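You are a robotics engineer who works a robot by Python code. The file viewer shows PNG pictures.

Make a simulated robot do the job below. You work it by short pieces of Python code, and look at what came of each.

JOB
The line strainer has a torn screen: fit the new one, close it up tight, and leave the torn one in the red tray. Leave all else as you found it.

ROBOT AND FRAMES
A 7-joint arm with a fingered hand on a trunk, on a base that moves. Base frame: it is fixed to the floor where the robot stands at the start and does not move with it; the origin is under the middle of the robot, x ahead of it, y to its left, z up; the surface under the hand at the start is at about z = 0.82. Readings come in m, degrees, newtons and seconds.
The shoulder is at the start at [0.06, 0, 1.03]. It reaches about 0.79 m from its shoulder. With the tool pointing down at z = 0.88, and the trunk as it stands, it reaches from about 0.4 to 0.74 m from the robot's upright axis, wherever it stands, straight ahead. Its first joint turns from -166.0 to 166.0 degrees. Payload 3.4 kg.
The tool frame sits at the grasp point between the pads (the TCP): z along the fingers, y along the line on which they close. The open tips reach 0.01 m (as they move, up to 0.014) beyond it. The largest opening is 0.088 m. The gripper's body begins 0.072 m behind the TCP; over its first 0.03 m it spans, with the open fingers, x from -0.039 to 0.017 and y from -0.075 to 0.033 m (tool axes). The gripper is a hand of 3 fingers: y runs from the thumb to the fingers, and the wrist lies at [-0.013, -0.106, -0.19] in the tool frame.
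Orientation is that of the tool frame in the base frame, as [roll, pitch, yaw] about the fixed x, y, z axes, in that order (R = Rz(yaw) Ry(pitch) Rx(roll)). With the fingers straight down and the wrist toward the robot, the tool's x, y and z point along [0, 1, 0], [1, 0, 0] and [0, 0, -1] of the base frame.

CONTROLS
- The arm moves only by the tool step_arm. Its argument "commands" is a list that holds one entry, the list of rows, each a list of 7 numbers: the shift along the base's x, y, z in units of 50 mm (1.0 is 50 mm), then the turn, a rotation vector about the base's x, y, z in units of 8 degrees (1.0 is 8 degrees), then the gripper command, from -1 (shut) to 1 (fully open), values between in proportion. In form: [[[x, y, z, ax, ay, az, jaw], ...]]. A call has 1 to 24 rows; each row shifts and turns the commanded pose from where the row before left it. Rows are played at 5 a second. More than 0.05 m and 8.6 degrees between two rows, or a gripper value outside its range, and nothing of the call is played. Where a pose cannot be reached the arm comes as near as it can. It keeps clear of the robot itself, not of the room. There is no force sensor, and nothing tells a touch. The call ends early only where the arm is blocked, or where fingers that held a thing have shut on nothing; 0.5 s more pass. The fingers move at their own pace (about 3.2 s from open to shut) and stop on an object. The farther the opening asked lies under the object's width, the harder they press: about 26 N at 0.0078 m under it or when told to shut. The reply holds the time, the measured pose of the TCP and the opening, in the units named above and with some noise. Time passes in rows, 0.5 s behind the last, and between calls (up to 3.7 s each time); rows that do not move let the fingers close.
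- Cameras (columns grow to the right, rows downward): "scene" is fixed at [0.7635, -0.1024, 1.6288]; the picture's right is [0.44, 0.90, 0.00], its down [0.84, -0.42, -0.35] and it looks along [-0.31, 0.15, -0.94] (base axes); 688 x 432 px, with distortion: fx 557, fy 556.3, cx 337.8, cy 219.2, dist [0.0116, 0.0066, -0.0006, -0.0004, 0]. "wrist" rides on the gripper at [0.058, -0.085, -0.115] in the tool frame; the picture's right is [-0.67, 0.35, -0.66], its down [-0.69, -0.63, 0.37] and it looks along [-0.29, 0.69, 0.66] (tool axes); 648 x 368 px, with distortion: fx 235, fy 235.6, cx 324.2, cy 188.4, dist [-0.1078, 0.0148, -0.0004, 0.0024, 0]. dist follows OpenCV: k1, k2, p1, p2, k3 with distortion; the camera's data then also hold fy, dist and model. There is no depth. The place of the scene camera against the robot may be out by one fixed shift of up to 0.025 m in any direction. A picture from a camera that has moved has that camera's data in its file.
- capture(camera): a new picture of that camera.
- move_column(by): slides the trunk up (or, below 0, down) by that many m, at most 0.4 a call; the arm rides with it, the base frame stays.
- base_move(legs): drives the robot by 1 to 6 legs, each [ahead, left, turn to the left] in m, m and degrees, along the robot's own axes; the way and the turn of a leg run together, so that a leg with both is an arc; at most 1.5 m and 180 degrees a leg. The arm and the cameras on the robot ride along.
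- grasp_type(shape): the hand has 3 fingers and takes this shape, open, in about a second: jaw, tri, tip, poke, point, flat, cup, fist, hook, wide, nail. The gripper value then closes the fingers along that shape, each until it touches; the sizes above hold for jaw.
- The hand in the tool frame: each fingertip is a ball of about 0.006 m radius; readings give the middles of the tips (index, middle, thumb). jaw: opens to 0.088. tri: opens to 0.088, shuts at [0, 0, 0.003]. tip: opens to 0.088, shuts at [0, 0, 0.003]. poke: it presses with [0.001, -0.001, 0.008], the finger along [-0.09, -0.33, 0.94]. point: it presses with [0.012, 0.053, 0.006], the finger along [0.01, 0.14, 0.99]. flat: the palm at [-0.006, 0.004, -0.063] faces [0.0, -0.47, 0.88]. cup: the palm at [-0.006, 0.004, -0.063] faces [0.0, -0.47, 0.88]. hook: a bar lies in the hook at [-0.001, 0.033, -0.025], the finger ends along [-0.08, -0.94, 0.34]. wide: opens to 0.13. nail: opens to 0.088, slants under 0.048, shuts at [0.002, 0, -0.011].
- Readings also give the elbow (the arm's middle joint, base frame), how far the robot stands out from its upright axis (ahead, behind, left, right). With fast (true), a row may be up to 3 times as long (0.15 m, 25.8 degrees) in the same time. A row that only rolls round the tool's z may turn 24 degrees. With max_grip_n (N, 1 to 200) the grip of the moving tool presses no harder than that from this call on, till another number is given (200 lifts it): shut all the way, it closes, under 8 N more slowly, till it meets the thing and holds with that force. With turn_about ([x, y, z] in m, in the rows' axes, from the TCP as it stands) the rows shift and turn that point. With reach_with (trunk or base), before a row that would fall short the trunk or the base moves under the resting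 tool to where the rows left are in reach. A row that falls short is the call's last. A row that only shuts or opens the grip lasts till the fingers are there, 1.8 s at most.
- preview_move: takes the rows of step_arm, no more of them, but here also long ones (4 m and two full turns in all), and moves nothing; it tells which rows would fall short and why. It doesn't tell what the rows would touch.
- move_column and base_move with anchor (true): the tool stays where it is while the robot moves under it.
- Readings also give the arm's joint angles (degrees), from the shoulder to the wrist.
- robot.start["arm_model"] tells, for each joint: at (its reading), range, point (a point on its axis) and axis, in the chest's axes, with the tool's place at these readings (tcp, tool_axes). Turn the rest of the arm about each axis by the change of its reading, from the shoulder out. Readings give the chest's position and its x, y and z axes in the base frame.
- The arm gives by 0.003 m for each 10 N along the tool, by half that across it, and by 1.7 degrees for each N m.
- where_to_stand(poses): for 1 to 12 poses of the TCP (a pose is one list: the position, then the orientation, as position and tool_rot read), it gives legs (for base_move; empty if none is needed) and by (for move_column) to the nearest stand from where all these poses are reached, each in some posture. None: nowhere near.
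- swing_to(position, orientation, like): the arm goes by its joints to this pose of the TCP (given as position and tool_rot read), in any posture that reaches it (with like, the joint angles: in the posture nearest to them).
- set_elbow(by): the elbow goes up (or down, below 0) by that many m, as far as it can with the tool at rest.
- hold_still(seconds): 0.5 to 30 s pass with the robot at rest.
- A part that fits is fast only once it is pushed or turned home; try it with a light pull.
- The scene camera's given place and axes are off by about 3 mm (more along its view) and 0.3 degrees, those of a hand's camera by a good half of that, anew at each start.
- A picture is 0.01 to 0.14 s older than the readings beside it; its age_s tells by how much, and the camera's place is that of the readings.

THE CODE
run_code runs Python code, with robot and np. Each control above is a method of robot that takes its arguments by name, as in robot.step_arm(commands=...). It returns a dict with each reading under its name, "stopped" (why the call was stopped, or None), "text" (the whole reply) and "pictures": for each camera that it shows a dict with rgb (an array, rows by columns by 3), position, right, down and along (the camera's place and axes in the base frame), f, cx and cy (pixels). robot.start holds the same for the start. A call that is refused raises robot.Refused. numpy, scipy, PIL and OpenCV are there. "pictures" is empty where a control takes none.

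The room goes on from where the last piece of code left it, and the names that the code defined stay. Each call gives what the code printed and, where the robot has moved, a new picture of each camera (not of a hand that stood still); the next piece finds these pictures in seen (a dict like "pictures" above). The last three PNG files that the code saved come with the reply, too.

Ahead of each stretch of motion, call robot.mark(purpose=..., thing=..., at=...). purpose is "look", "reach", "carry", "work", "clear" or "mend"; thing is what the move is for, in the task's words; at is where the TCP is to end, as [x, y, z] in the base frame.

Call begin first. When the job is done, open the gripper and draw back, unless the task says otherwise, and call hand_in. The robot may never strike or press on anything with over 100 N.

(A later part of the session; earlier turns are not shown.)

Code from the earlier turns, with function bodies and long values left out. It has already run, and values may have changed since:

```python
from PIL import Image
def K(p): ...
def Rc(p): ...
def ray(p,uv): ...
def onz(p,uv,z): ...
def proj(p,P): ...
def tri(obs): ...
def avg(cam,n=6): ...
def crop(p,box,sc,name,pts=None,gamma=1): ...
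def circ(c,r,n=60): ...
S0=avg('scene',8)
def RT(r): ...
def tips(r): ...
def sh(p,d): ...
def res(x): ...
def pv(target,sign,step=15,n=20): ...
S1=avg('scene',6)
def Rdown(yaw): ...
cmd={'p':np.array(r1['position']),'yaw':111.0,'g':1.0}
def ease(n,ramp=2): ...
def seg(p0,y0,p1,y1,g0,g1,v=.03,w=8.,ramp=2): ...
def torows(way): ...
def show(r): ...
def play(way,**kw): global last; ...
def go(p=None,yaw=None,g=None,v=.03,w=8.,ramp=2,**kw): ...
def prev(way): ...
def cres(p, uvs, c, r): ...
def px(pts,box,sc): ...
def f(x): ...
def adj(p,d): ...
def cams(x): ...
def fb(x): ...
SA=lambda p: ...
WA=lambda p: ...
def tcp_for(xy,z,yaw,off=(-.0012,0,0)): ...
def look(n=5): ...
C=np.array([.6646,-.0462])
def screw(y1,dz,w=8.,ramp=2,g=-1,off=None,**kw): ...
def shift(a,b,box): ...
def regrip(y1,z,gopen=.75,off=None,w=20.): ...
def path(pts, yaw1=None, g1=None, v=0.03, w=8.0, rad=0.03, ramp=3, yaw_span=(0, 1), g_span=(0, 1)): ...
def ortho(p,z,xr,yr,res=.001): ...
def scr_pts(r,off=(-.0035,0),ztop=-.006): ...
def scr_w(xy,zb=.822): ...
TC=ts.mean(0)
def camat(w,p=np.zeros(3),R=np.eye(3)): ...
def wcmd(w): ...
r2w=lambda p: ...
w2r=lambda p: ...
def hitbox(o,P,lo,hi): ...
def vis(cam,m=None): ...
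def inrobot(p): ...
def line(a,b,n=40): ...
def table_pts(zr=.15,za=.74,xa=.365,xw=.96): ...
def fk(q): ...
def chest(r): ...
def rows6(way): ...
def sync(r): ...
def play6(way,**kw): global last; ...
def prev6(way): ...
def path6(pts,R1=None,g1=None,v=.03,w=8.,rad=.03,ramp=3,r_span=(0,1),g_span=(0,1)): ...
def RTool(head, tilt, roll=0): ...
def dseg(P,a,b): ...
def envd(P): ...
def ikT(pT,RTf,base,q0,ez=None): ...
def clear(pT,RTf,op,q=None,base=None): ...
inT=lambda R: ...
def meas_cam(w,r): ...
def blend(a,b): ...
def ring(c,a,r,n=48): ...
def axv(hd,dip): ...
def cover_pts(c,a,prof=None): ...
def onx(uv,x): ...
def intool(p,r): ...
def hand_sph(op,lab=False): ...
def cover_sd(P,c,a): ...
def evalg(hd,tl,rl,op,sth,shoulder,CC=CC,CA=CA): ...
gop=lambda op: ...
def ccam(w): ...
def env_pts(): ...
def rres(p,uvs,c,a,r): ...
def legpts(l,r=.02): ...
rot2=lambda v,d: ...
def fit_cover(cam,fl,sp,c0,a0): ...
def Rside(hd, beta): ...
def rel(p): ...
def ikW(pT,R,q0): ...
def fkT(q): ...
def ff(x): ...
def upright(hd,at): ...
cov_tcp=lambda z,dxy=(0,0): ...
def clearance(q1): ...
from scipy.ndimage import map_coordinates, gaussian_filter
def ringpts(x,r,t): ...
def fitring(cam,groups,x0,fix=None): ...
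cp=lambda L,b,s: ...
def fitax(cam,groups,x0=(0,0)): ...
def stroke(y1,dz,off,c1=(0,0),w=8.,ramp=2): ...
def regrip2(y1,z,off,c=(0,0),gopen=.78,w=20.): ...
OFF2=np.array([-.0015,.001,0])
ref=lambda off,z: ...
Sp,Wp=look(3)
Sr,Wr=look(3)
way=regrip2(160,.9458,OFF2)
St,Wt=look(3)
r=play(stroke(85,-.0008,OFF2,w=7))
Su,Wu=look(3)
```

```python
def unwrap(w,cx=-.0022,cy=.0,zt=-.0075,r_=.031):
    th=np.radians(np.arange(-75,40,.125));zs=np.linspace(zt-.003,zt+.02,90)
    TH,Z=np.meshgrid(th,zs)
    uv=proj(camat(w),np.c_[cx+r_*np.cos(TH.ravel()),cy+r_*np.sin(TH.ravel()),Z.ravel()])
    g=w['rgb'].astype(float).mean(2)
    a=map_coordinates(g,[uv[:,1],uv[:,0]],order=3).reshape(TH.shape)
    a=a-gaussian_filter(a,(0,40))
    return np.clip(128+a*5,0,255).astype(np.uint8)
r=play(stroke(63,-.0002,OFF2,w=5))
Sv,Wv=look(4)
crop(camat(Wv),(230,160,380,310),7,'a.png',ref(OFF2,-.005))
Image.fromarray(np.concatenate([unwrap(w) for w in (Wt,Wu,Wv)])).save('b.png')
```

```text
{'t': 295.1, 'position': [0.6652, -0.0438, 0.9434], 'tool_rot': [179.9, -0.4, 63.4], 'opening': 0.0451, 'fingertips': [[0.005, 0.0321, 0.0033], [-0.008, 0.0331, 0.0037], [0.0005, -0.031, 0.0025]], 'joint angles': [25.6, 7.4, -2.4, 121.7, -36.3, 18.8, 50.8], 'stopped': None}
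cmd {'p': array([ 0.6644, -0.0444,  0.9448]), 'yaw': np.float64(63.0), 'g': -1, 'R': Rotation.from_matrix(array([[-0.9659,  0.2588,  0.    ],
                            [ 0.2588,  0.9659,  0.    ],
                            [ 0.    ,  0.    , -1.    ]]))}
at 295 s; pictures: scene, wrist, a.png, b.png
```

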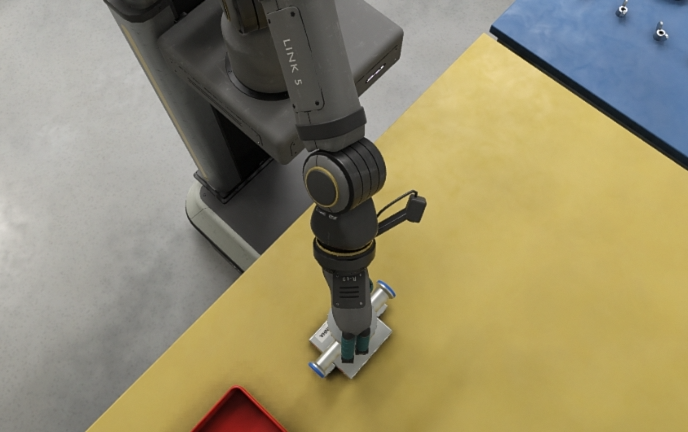

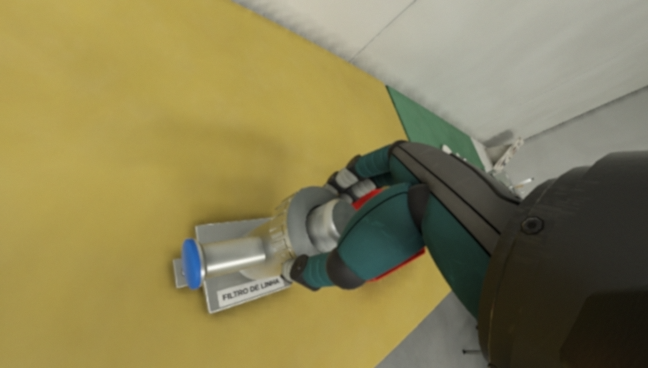

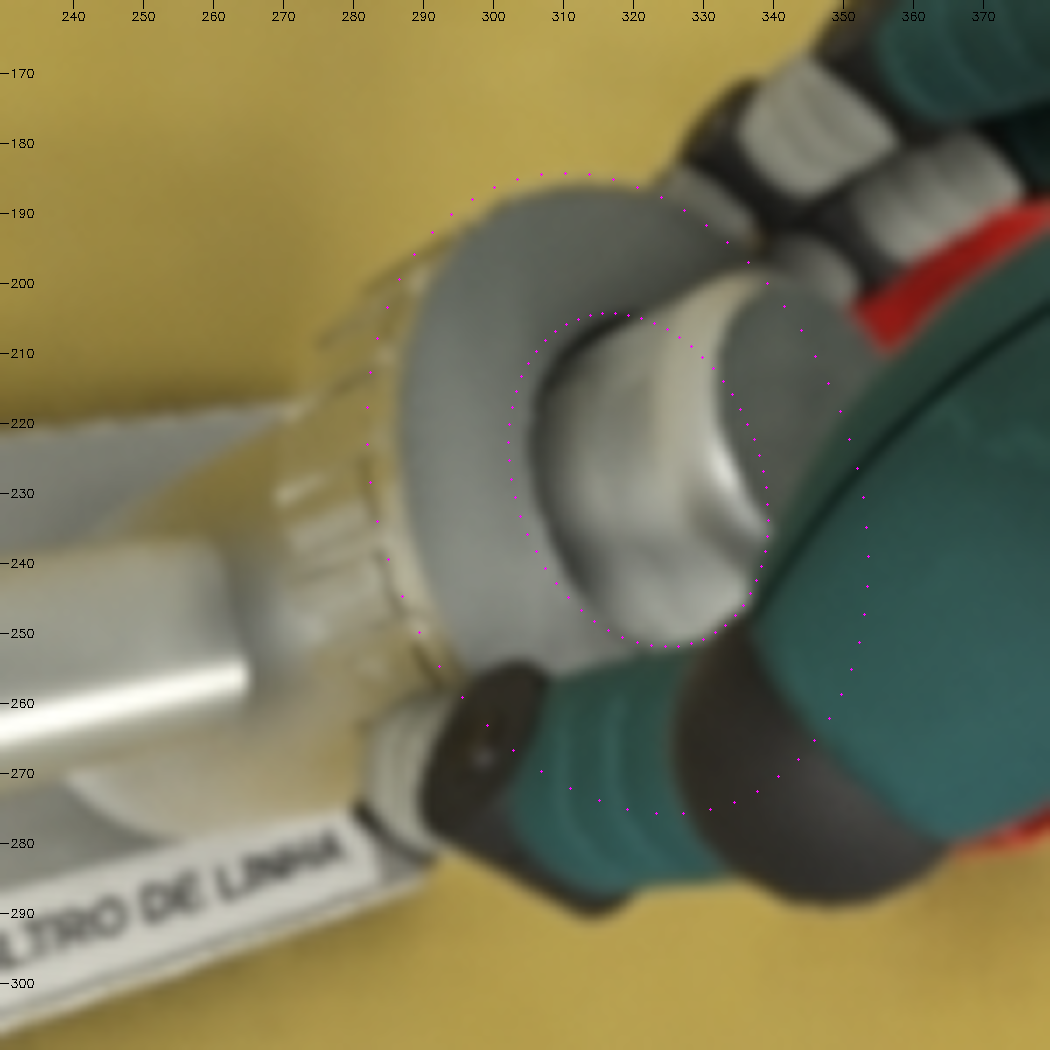

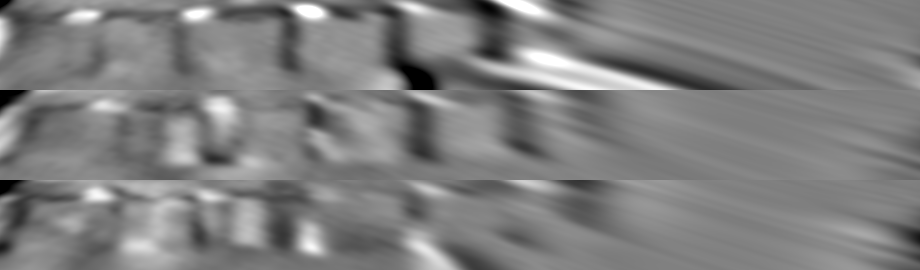

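```python
r=play(stroke(31,-.0001,OFF2,w=5))
Sw,Ww=look(4)
crop(camat(Ww),(230,160,380,310),7,'a.png',ref(OFF2,-.005))
Image.fromarray(np.concatenate([unwrap(w) for w in (Wt,Wu,Wv,Ww)])).save('b.png')
```

```text
{'t': 297.4, 'position': [0.6677, -0.0429, 0.9434], 'tool_rot': [179.8, -0.3, 31.8], 'opening': 0.0451, 'fingertips': [[0.0068, 0.031, 0.0036], [-0.0086, 0.0339, 0.0043], [0.0001, -0.031, 0.0036]], 'joint angles': [13.9, 13.7, -6.3, 113.7, -47.6, 42.0, 92.6], 'stopped': None}
cmd {'p': array([ 0.6654, -0.0446,  0.9447]), 'yaw': np.float64(30.999999999999993), 'g': -1, 'R': Rotation.from_matrix(array([[-0.9659,  0.2588,  0.    ],
                            [ 0.2588,  0.9659,  0.    ],
                            [ 0.    ,  0.    , -1.    ]]))}
at 297 s; pictures: scene, wrist, a.png, b.png
```

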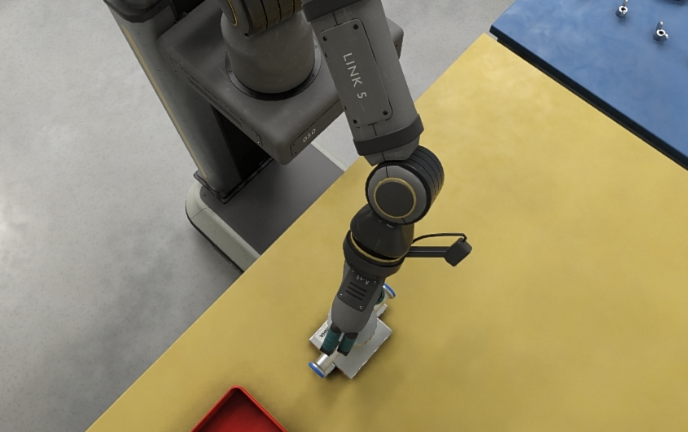

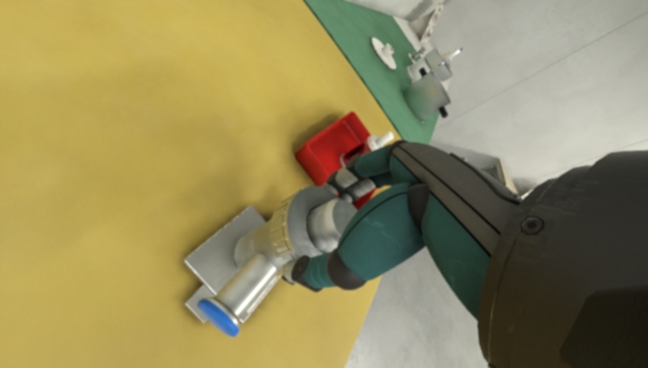

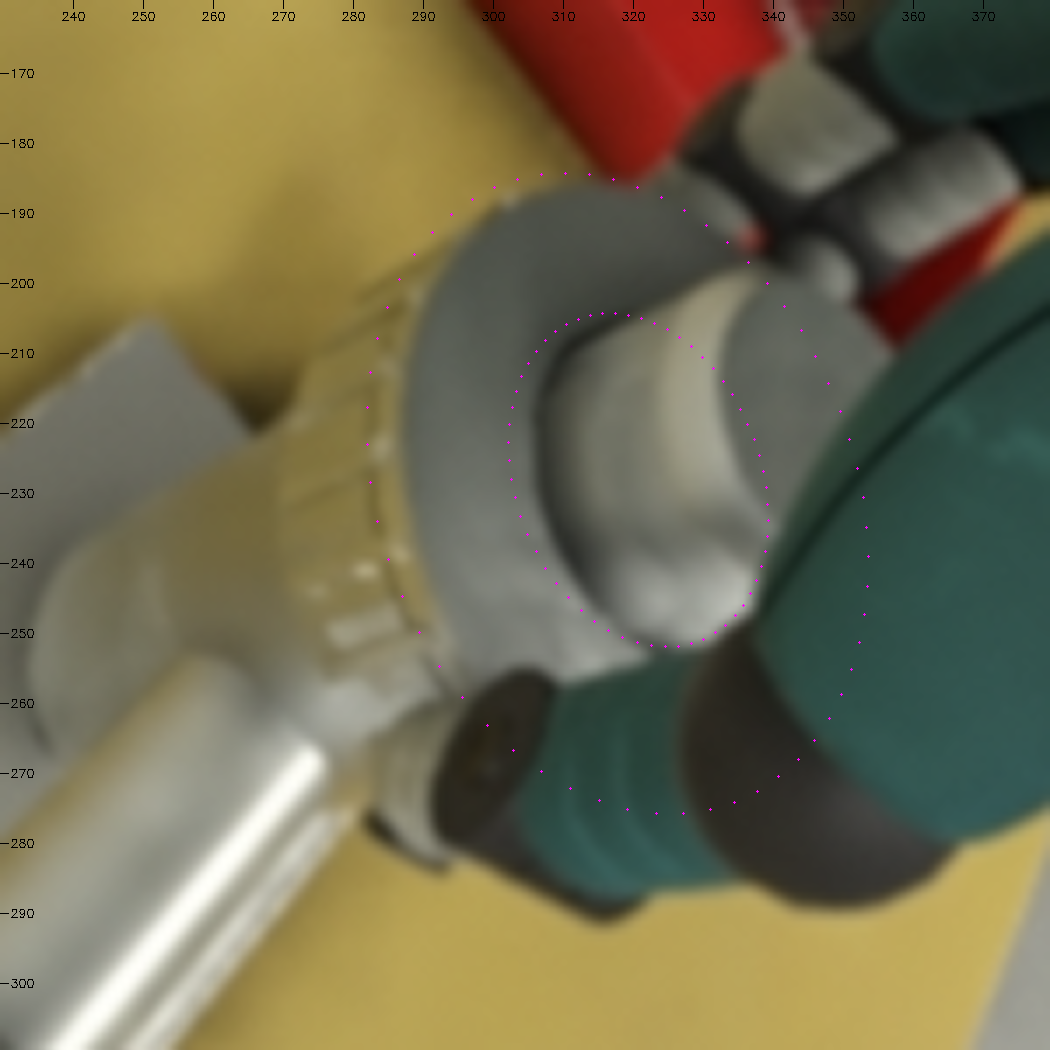

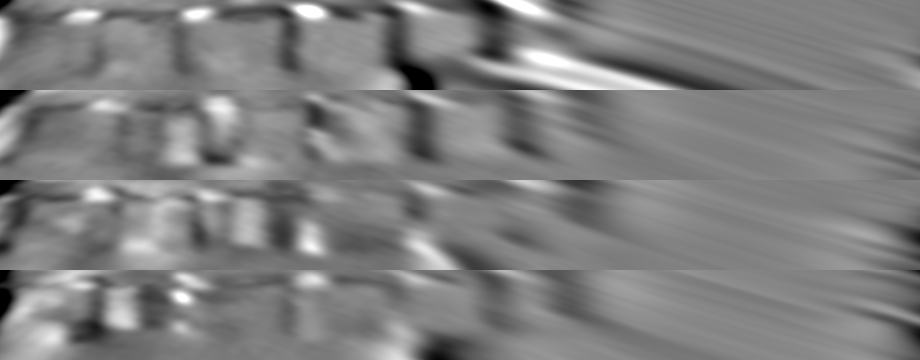

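```python
r=play(stroke(12,0,OFF2,w=4))
Sx,Wx=look(4)
crop(camat(Wx),(230,160,380,310),7,'a.png',ref(OFF2,-.005))
Image.fromarray(np.concatenate([unwrap(w) for w in (Wt,Wu,Wv,Ww,Wx)])).save('b.png')
```

```text
{'t': 299.2, 'position': [0.6668, -0.0445, 0.9429], 'tool_rot': [179.9, 0.0, 13.7], 'opening': 0.0445, 'fingertips': [[0.0068, 0.031, 0.0036], [-0.0085, 0.0343, 0.0037], [-0.0031, -0.0313, 0.0021]], 'joint angles': [11.2, 19.6, -7.1, 105.5, -42.5, 55.6, 104.3], 'stopped': None}
cmd {'p': array([ 0.6659, -0.0449,  0.9447]), 'yaw': np.float64(12.0), 'g': -1, 'R': Rotation.from_matrix(array([[-0.9659,  0.2588,  0.    ],
                            [ 0.2588,  0.9659,  0.    ],
                            [ 0.    ,  0.    , -1.    ]]))}
at 299 s; pictures: scene, wrist, a.png, b.png
```

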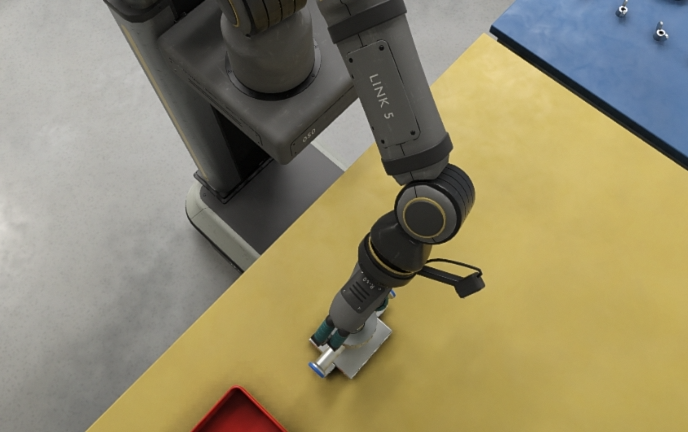

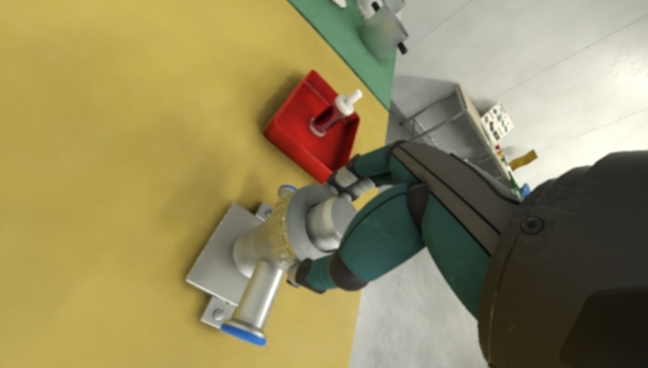

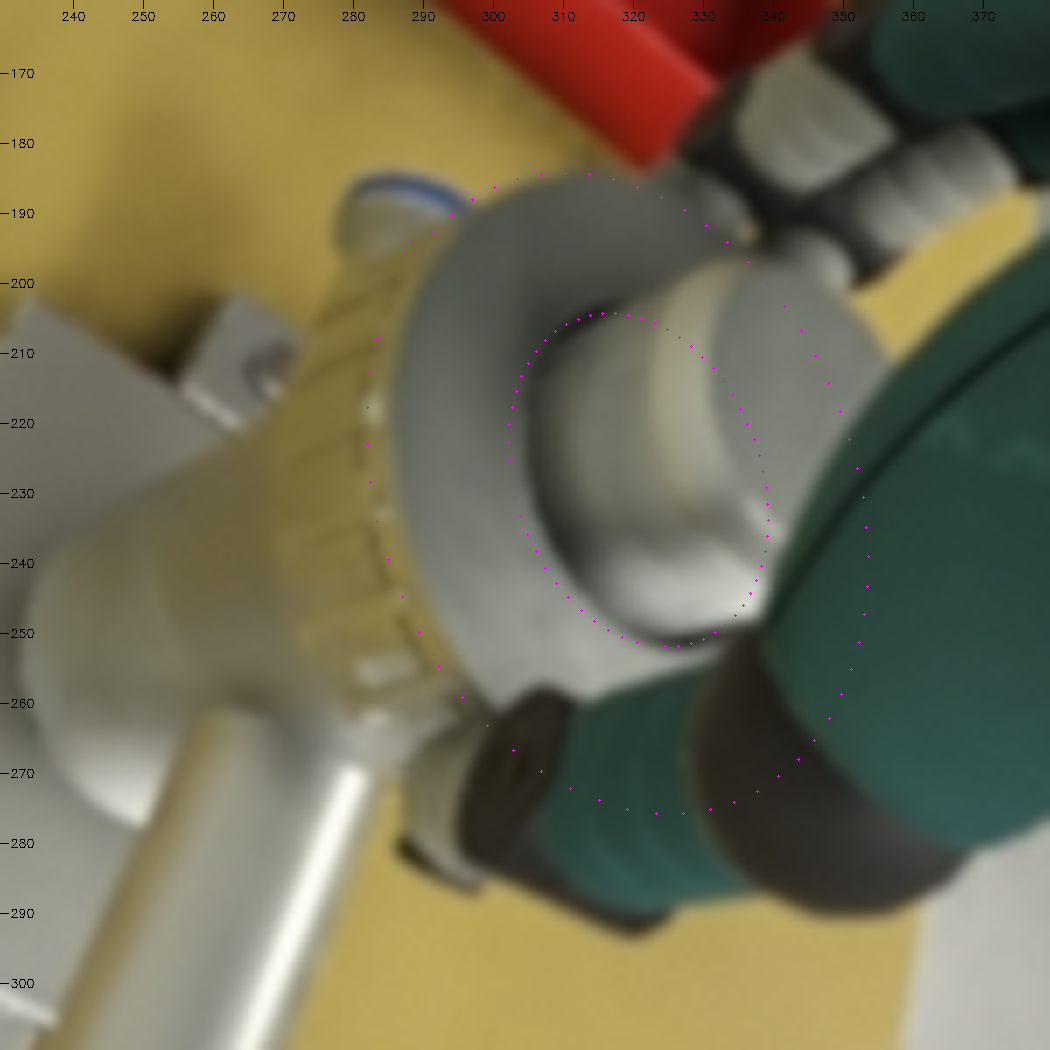

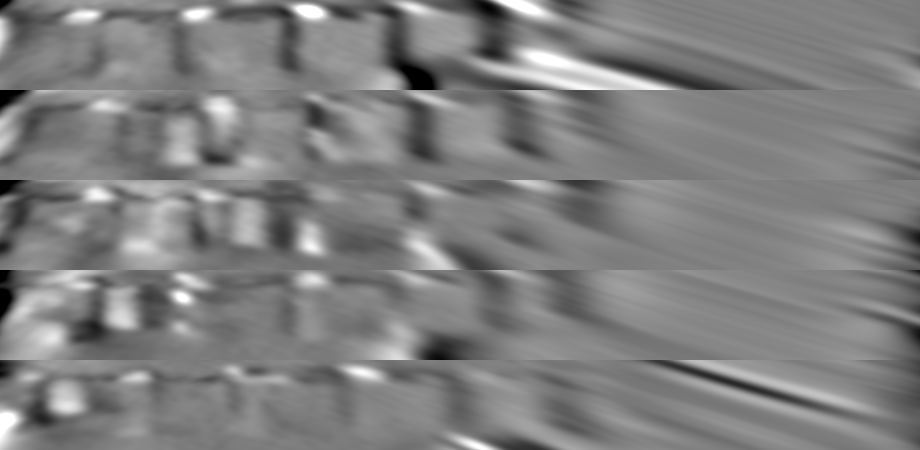

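```python
r=play(stroke(2,0,OFF2,w=3))
Sy,Wy=look(6)
crop(camat(Wy),(230,160,380,310),7,'a.png',ref(OFF2,-.005))
Image.fromarray(np.concatenate([unwrap(w) for w in (Wt,Wu,Wv,Ww,Wx,Wy)])).save('b.png')
def unwrapS(S,a0=-60,a1=120):
    th=np.radians(np.arange(a0,a1,.125));rs=np.linspace(.026,.037,70)
    TH,Rr=np.meshgrid(th,rs)
    uv=proj(S,np.c_[C[0]+Rr.ravel()*np.cos(TH.ravel()),C[1]+Rr.ravel()*np.sin(TH.ravel()),np.full(TH.size,.9495)])
    g=S['rgb'].astype(float).mean(2)
    a=map_coordinates(g,[uv[:,1],uv[:,0]],order=3).reshape(TH.shape)
    a=a-gaussian_filter(a,(0,50))
    return np.clip(128+a*8,0,255).astype(np.uint8)
Image.fromarray(np.concatenate([unwrapS(s) for s in (Sv,Sw,Sx,Sy)])).save('c.png')
```

```text
{'t': 301.1, 'position': [0.6699, -0.0452, 0.9433], 'tool_rot': [179.9, -0.1, 3.2], 'opening': 0.0429, 'fingertips': [[0.0043, 0.0315, 0.0023], [-0.0092, 0.0335, 0.0037], [0.0122, -0.0274, 0.0028]], 'joint angles': [12.8, 23.3, -5.0, 99.6, -40.0, 63.7, 110.6], 'stopped': None}
cmd {'p': array([ 0.6661, -0.0451,  0.9447]), 'yaw': np.float64(2.0), 'g': -1, 'R': Rotation.from_matrix(array([[-0.9659,  0.2588,  0.    ],
                            [ 0.2588,  0.9659,  0.    ],
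                            [ 0.    ,  0.    , -1.    ]]))}
at 301 s; pictures: scene, wrist, a.png, b.png, c.png
```

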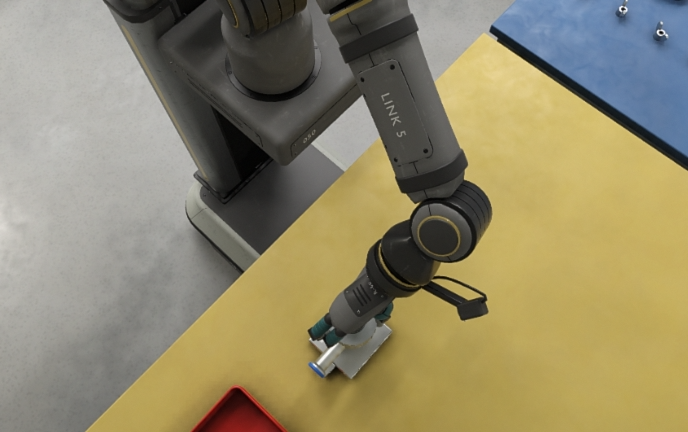

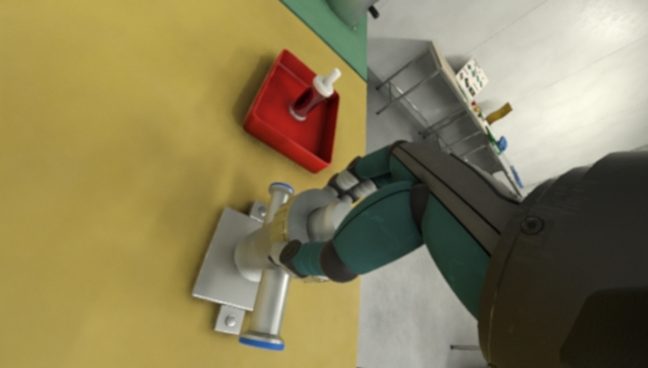

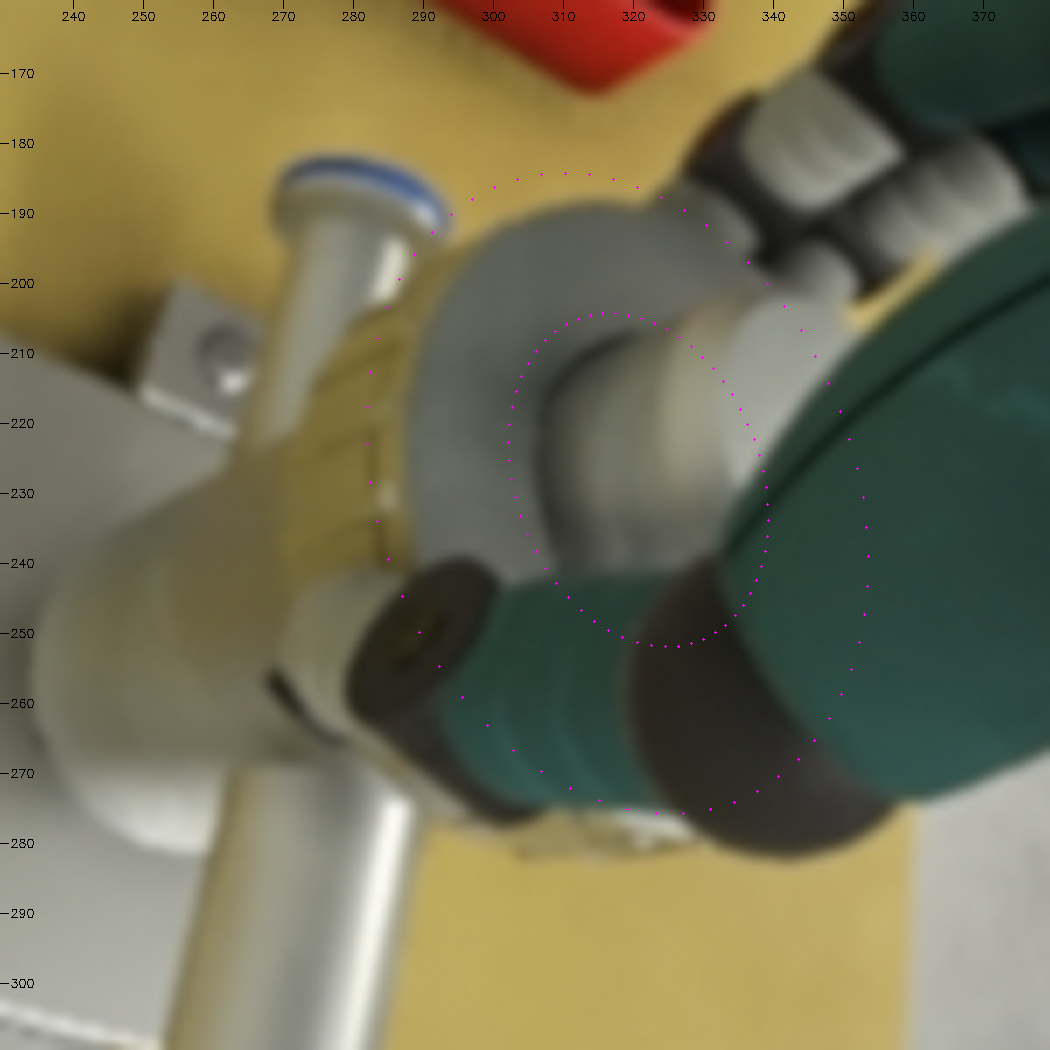

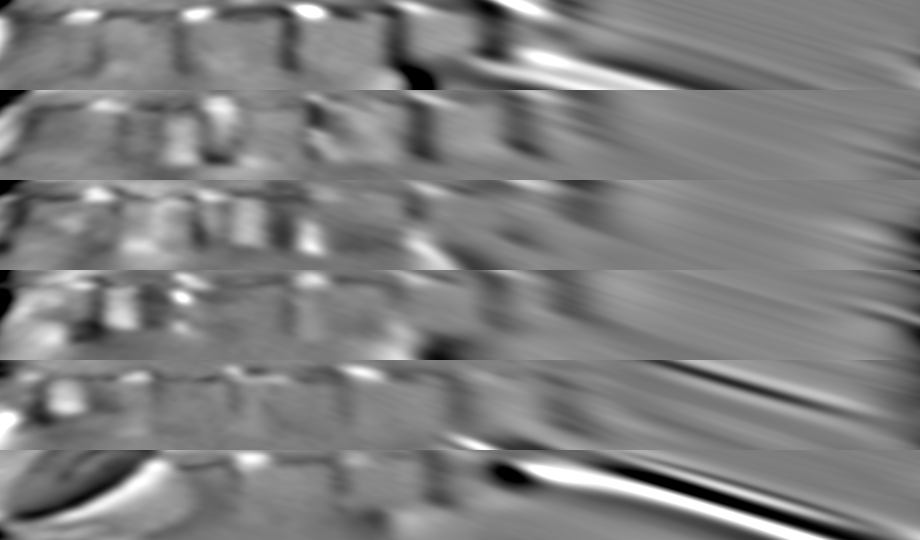

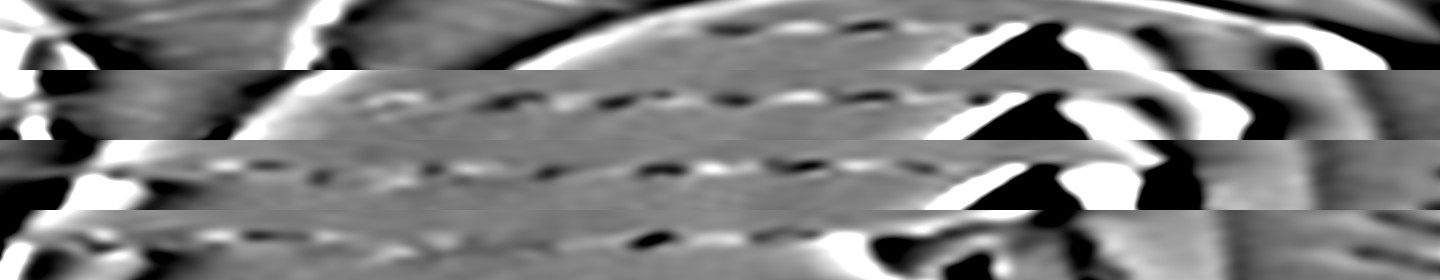

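```python
robot.mark(purpose="work",thing="union nut",at=[float(x) for x in tcp_for(C,.9455,-12,OFF2)])
pb=tcp_for(C,.9455,2,OFF2)
r=play([(cmd['p'].copy(),2,.65),(pb,2,.65),(pb,2,.65),(pb,2,-1)])
Sz,Wz=look(6)
r=play(stroke(-11,0,OFF2,w=3))
Sz2,Wz2=look(6)
crop(camat(Wz),(230,160,380,310),5,'a.png',ref(OFF2,-.005));crop(camat(Wz2),(230,160,380,310),5,'b.png',ref(OFF2,-.005))
A=np.array(Image.open('a.png'));B=np.array(Image.open('b.png'));Image.fromarray(np.concatenate([A,B],1)).save('a.png')
Image.fromarray(np.concatenate([unwrap(w) for w in (Wz,Wz2)])).save('b.png')
Image.fromarray(np.concatenate([unwrapS(s,-90,90) for s in (Sw,Sx,Sy,Sz,Sz2)])).save('c.png')
```

```text
{'t': 304.5, 'position': [0.6642, -0.0445, 0.9444], 'tool_rot': [180.0, -0.1, 2.2], 'opening': 0.0465, 'fingertips': [[0.0047, 0.0339, 0.003], [-0.0098, 0.0329, 0.0026], [0.0005, -0.0296, 0.003]], 'joint angles': [12.6, 23.1, -5.0, 99.9, -39.6, 64.3, 111.3], 'stopped': None}
cmd {'p': array([ 0.6661, -0.0451,  0.9455]), 'yaw': 2, 'g': -1, 'R': Rotation.from_matrix(array([[-0.9659,  0.2588,  0.    ],
                            [ 0.2588,  0.9659,  0.    ],
                            [ 0.    ,  0.    , -1.    ]]))}
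{'t': 306.6, 'position': [0.6659, -0.0446, 0.9442], 'tool_rot': [179.9, 0.1, -9.9], 'opening': 0.044, 'fingertips': [[0.0069, 0.0328, 0.0034], [-0.0092, 0.0325, 0.0032], [-0.0053, -0.0301, 0.0022]], 'joint angles': [12.1, 27.9, -6.1, 92.7, -34.9, 72.6, 117.5], 'stopped': None}
cmd {'p': array([ 0.6663, -0.0455,  0.9455]), 'yaw': np.float64(-11.0), 'g': -1, 'R': Rotation.from_matrix(array([[-0.9659,  0.2588,  0.    ],
                            [ 0.2588,  0.9659,  0.    ],
                            [ 0.    ,  0.    , -1.    ]]))}
at 307 s; pictures: scene, wrist, a.png, b.png, c.png
```

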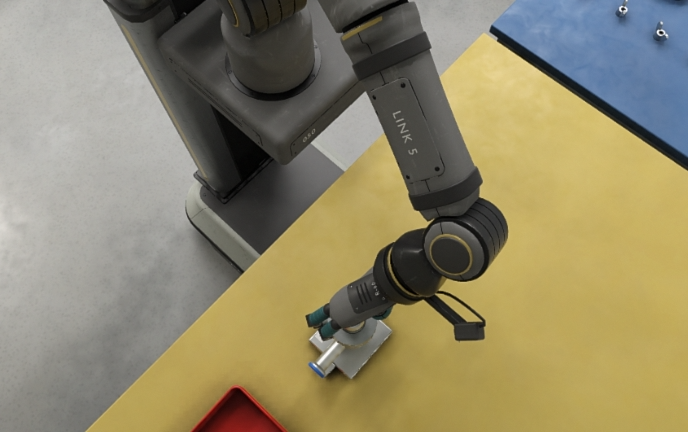

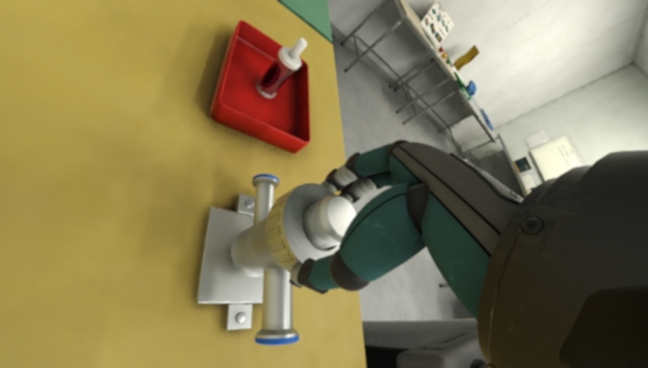

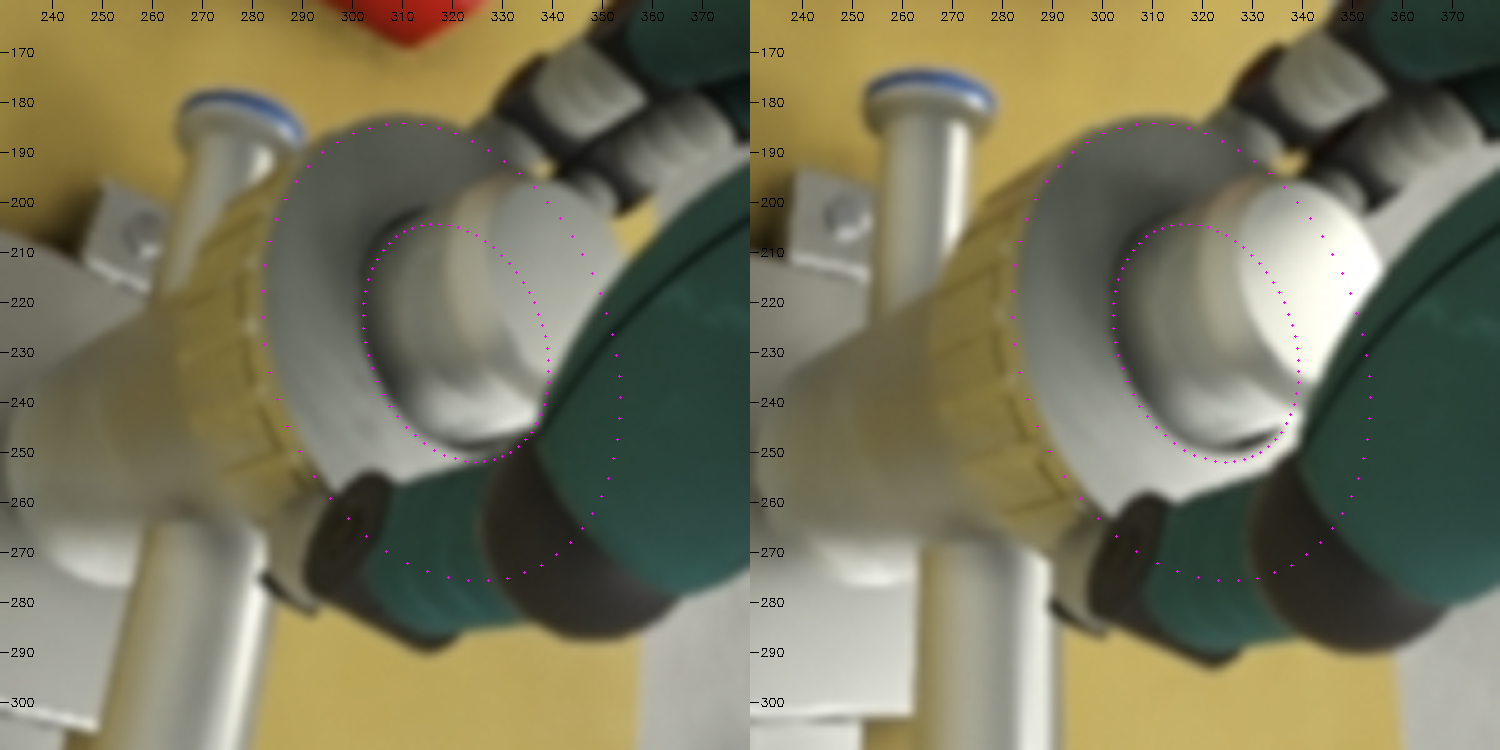

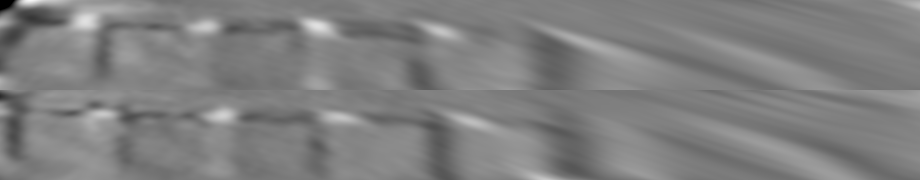

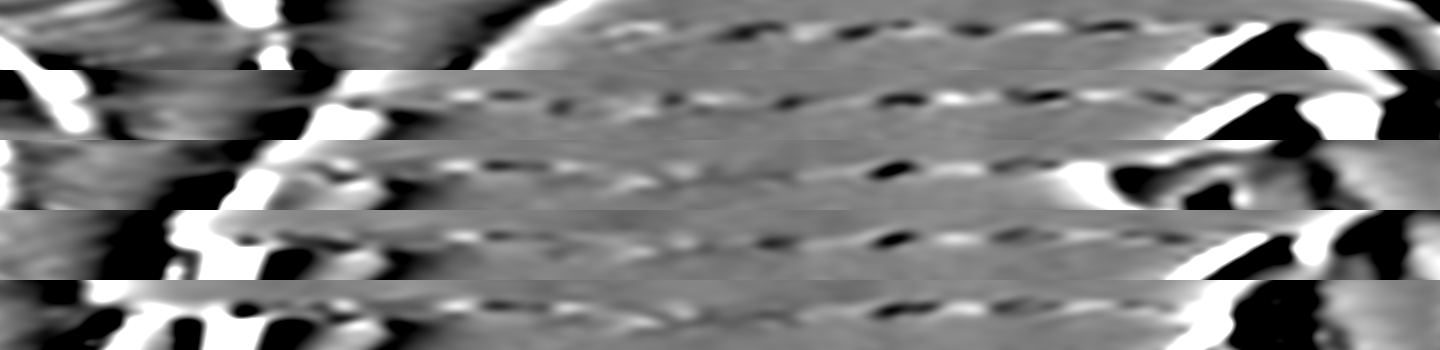

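```python
p0=cmd['p'].copy();y0=cmd['yaw']
pend=np.array([.62,.06,1.08])
robot.mark(purpose="clear",thing="line strainer",at=[float(x) for x in pend])
way=[(p0,y0,.8)]
cmd['g']=.8
way+=path([np.r_[p0[:2],1.05],pend],yaw1=30,g1=1,v=.025,rad=.05,yaw_span=(.2,1))
cmd['g']=-1
prev(way);r=play(way)
SE,WE=look(6)
crop(SE,(296,269,406,369),6,'a.png');crop(SA(S0) if False else S1,(296,269,406,369),6,'b.png')
A=np.array(Image.open('a.png'));B=np.array(Image.open('b.png'));Image.fromarray(np.concatenate([A,B],1)).save('a.png')
Image.fromarray(np.concatenate([robot.start['pictures']['scene']['rgb'],SE['rgb']],1)).save('b.png')
Image.fromarray(WE['rgb']).resize((1296,736),Image.BICUBIC).save('c.png')
```

```text
every row is in reach
{'t': 311.6, 'position': [0.6203, 0.06, 1.079], 'tool_rot': [180.0, 0.0, 30.3], 'opening': 0.0854, 'fingertips': [[0.005, 0.0488, 0.0033], [-0.009, 0.0503, 0.0033], [-0.0006, -0.0498, 0.0011]], 'joint angles': [3.6, -1.3, 2.2, 105.0, -38.3, 72.5, 89.8], 'stopped': None}
cmd {'p': array([0.62, 0.06, 1.08]), 'yaw': np.float64(30.0), 'g': np.float64(1.0), 'R': Rotation.from_matrix(array([[-0.9659,  0.2588,  0.    ],
                            [ 0.2588,  0.9659,  0.    ],
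                            [ 0.    ,  0.    , -1.    ]]))}
at 312 s; pictures: scene, wrist, a.png, b.png, c.png
```

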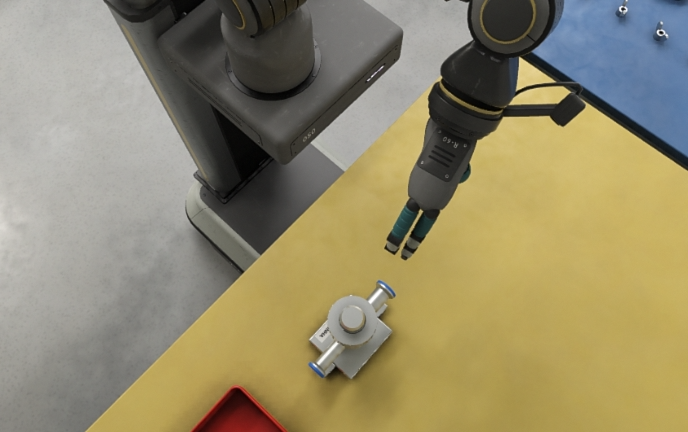

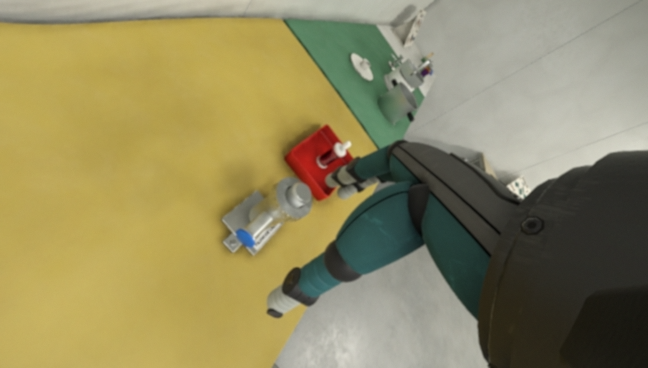

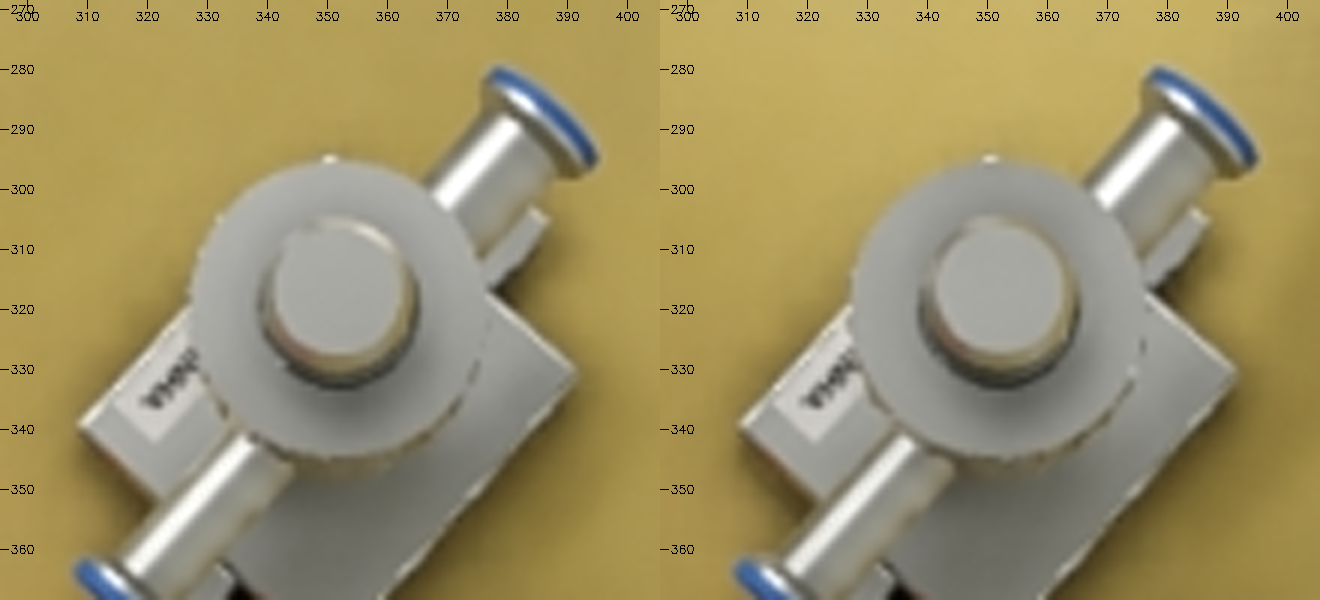

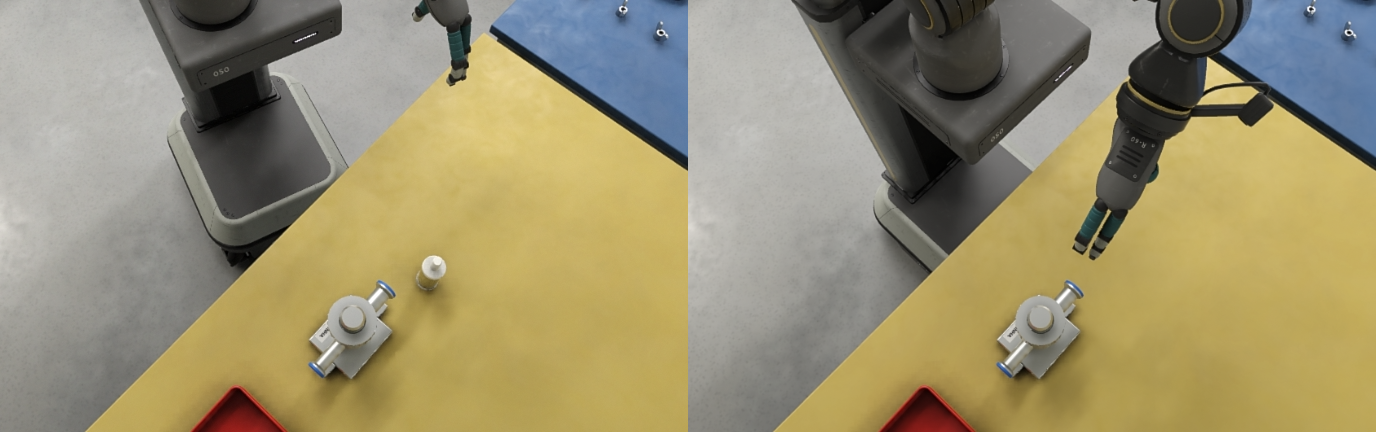

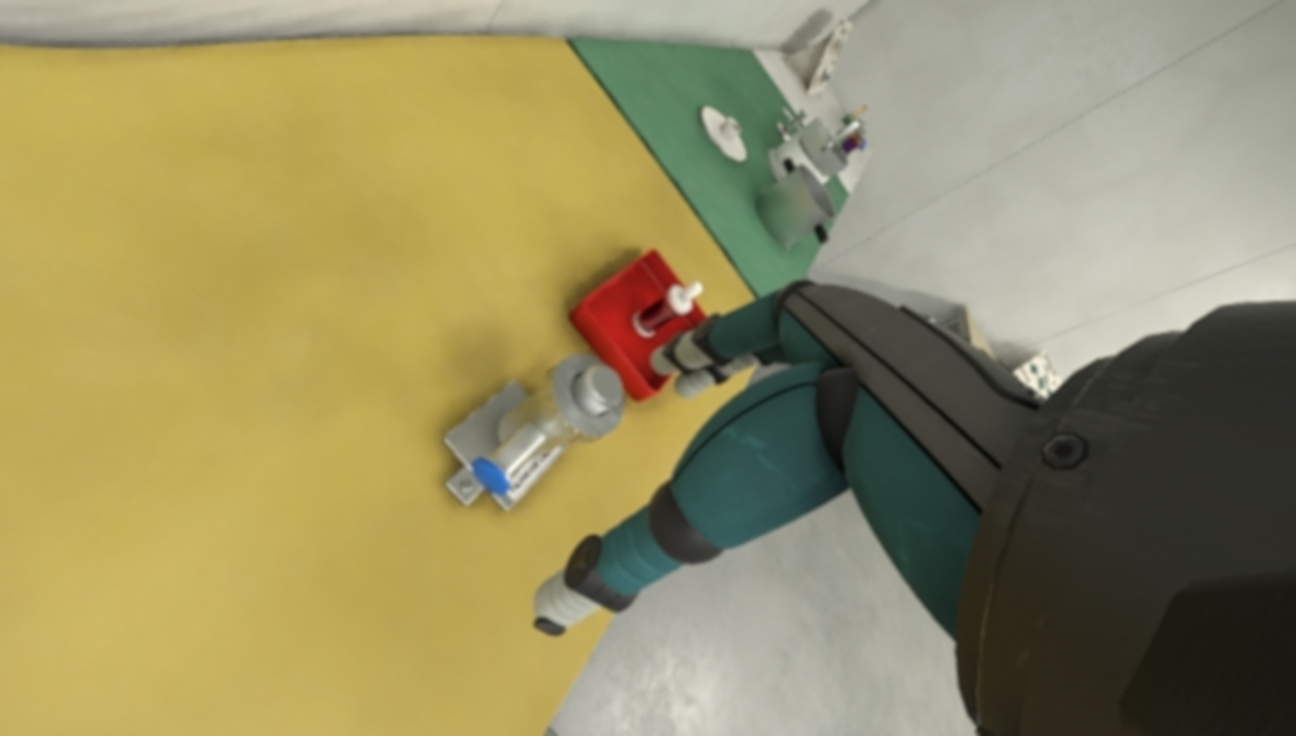

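Request:
hand_in()

```text
Handed in.
```

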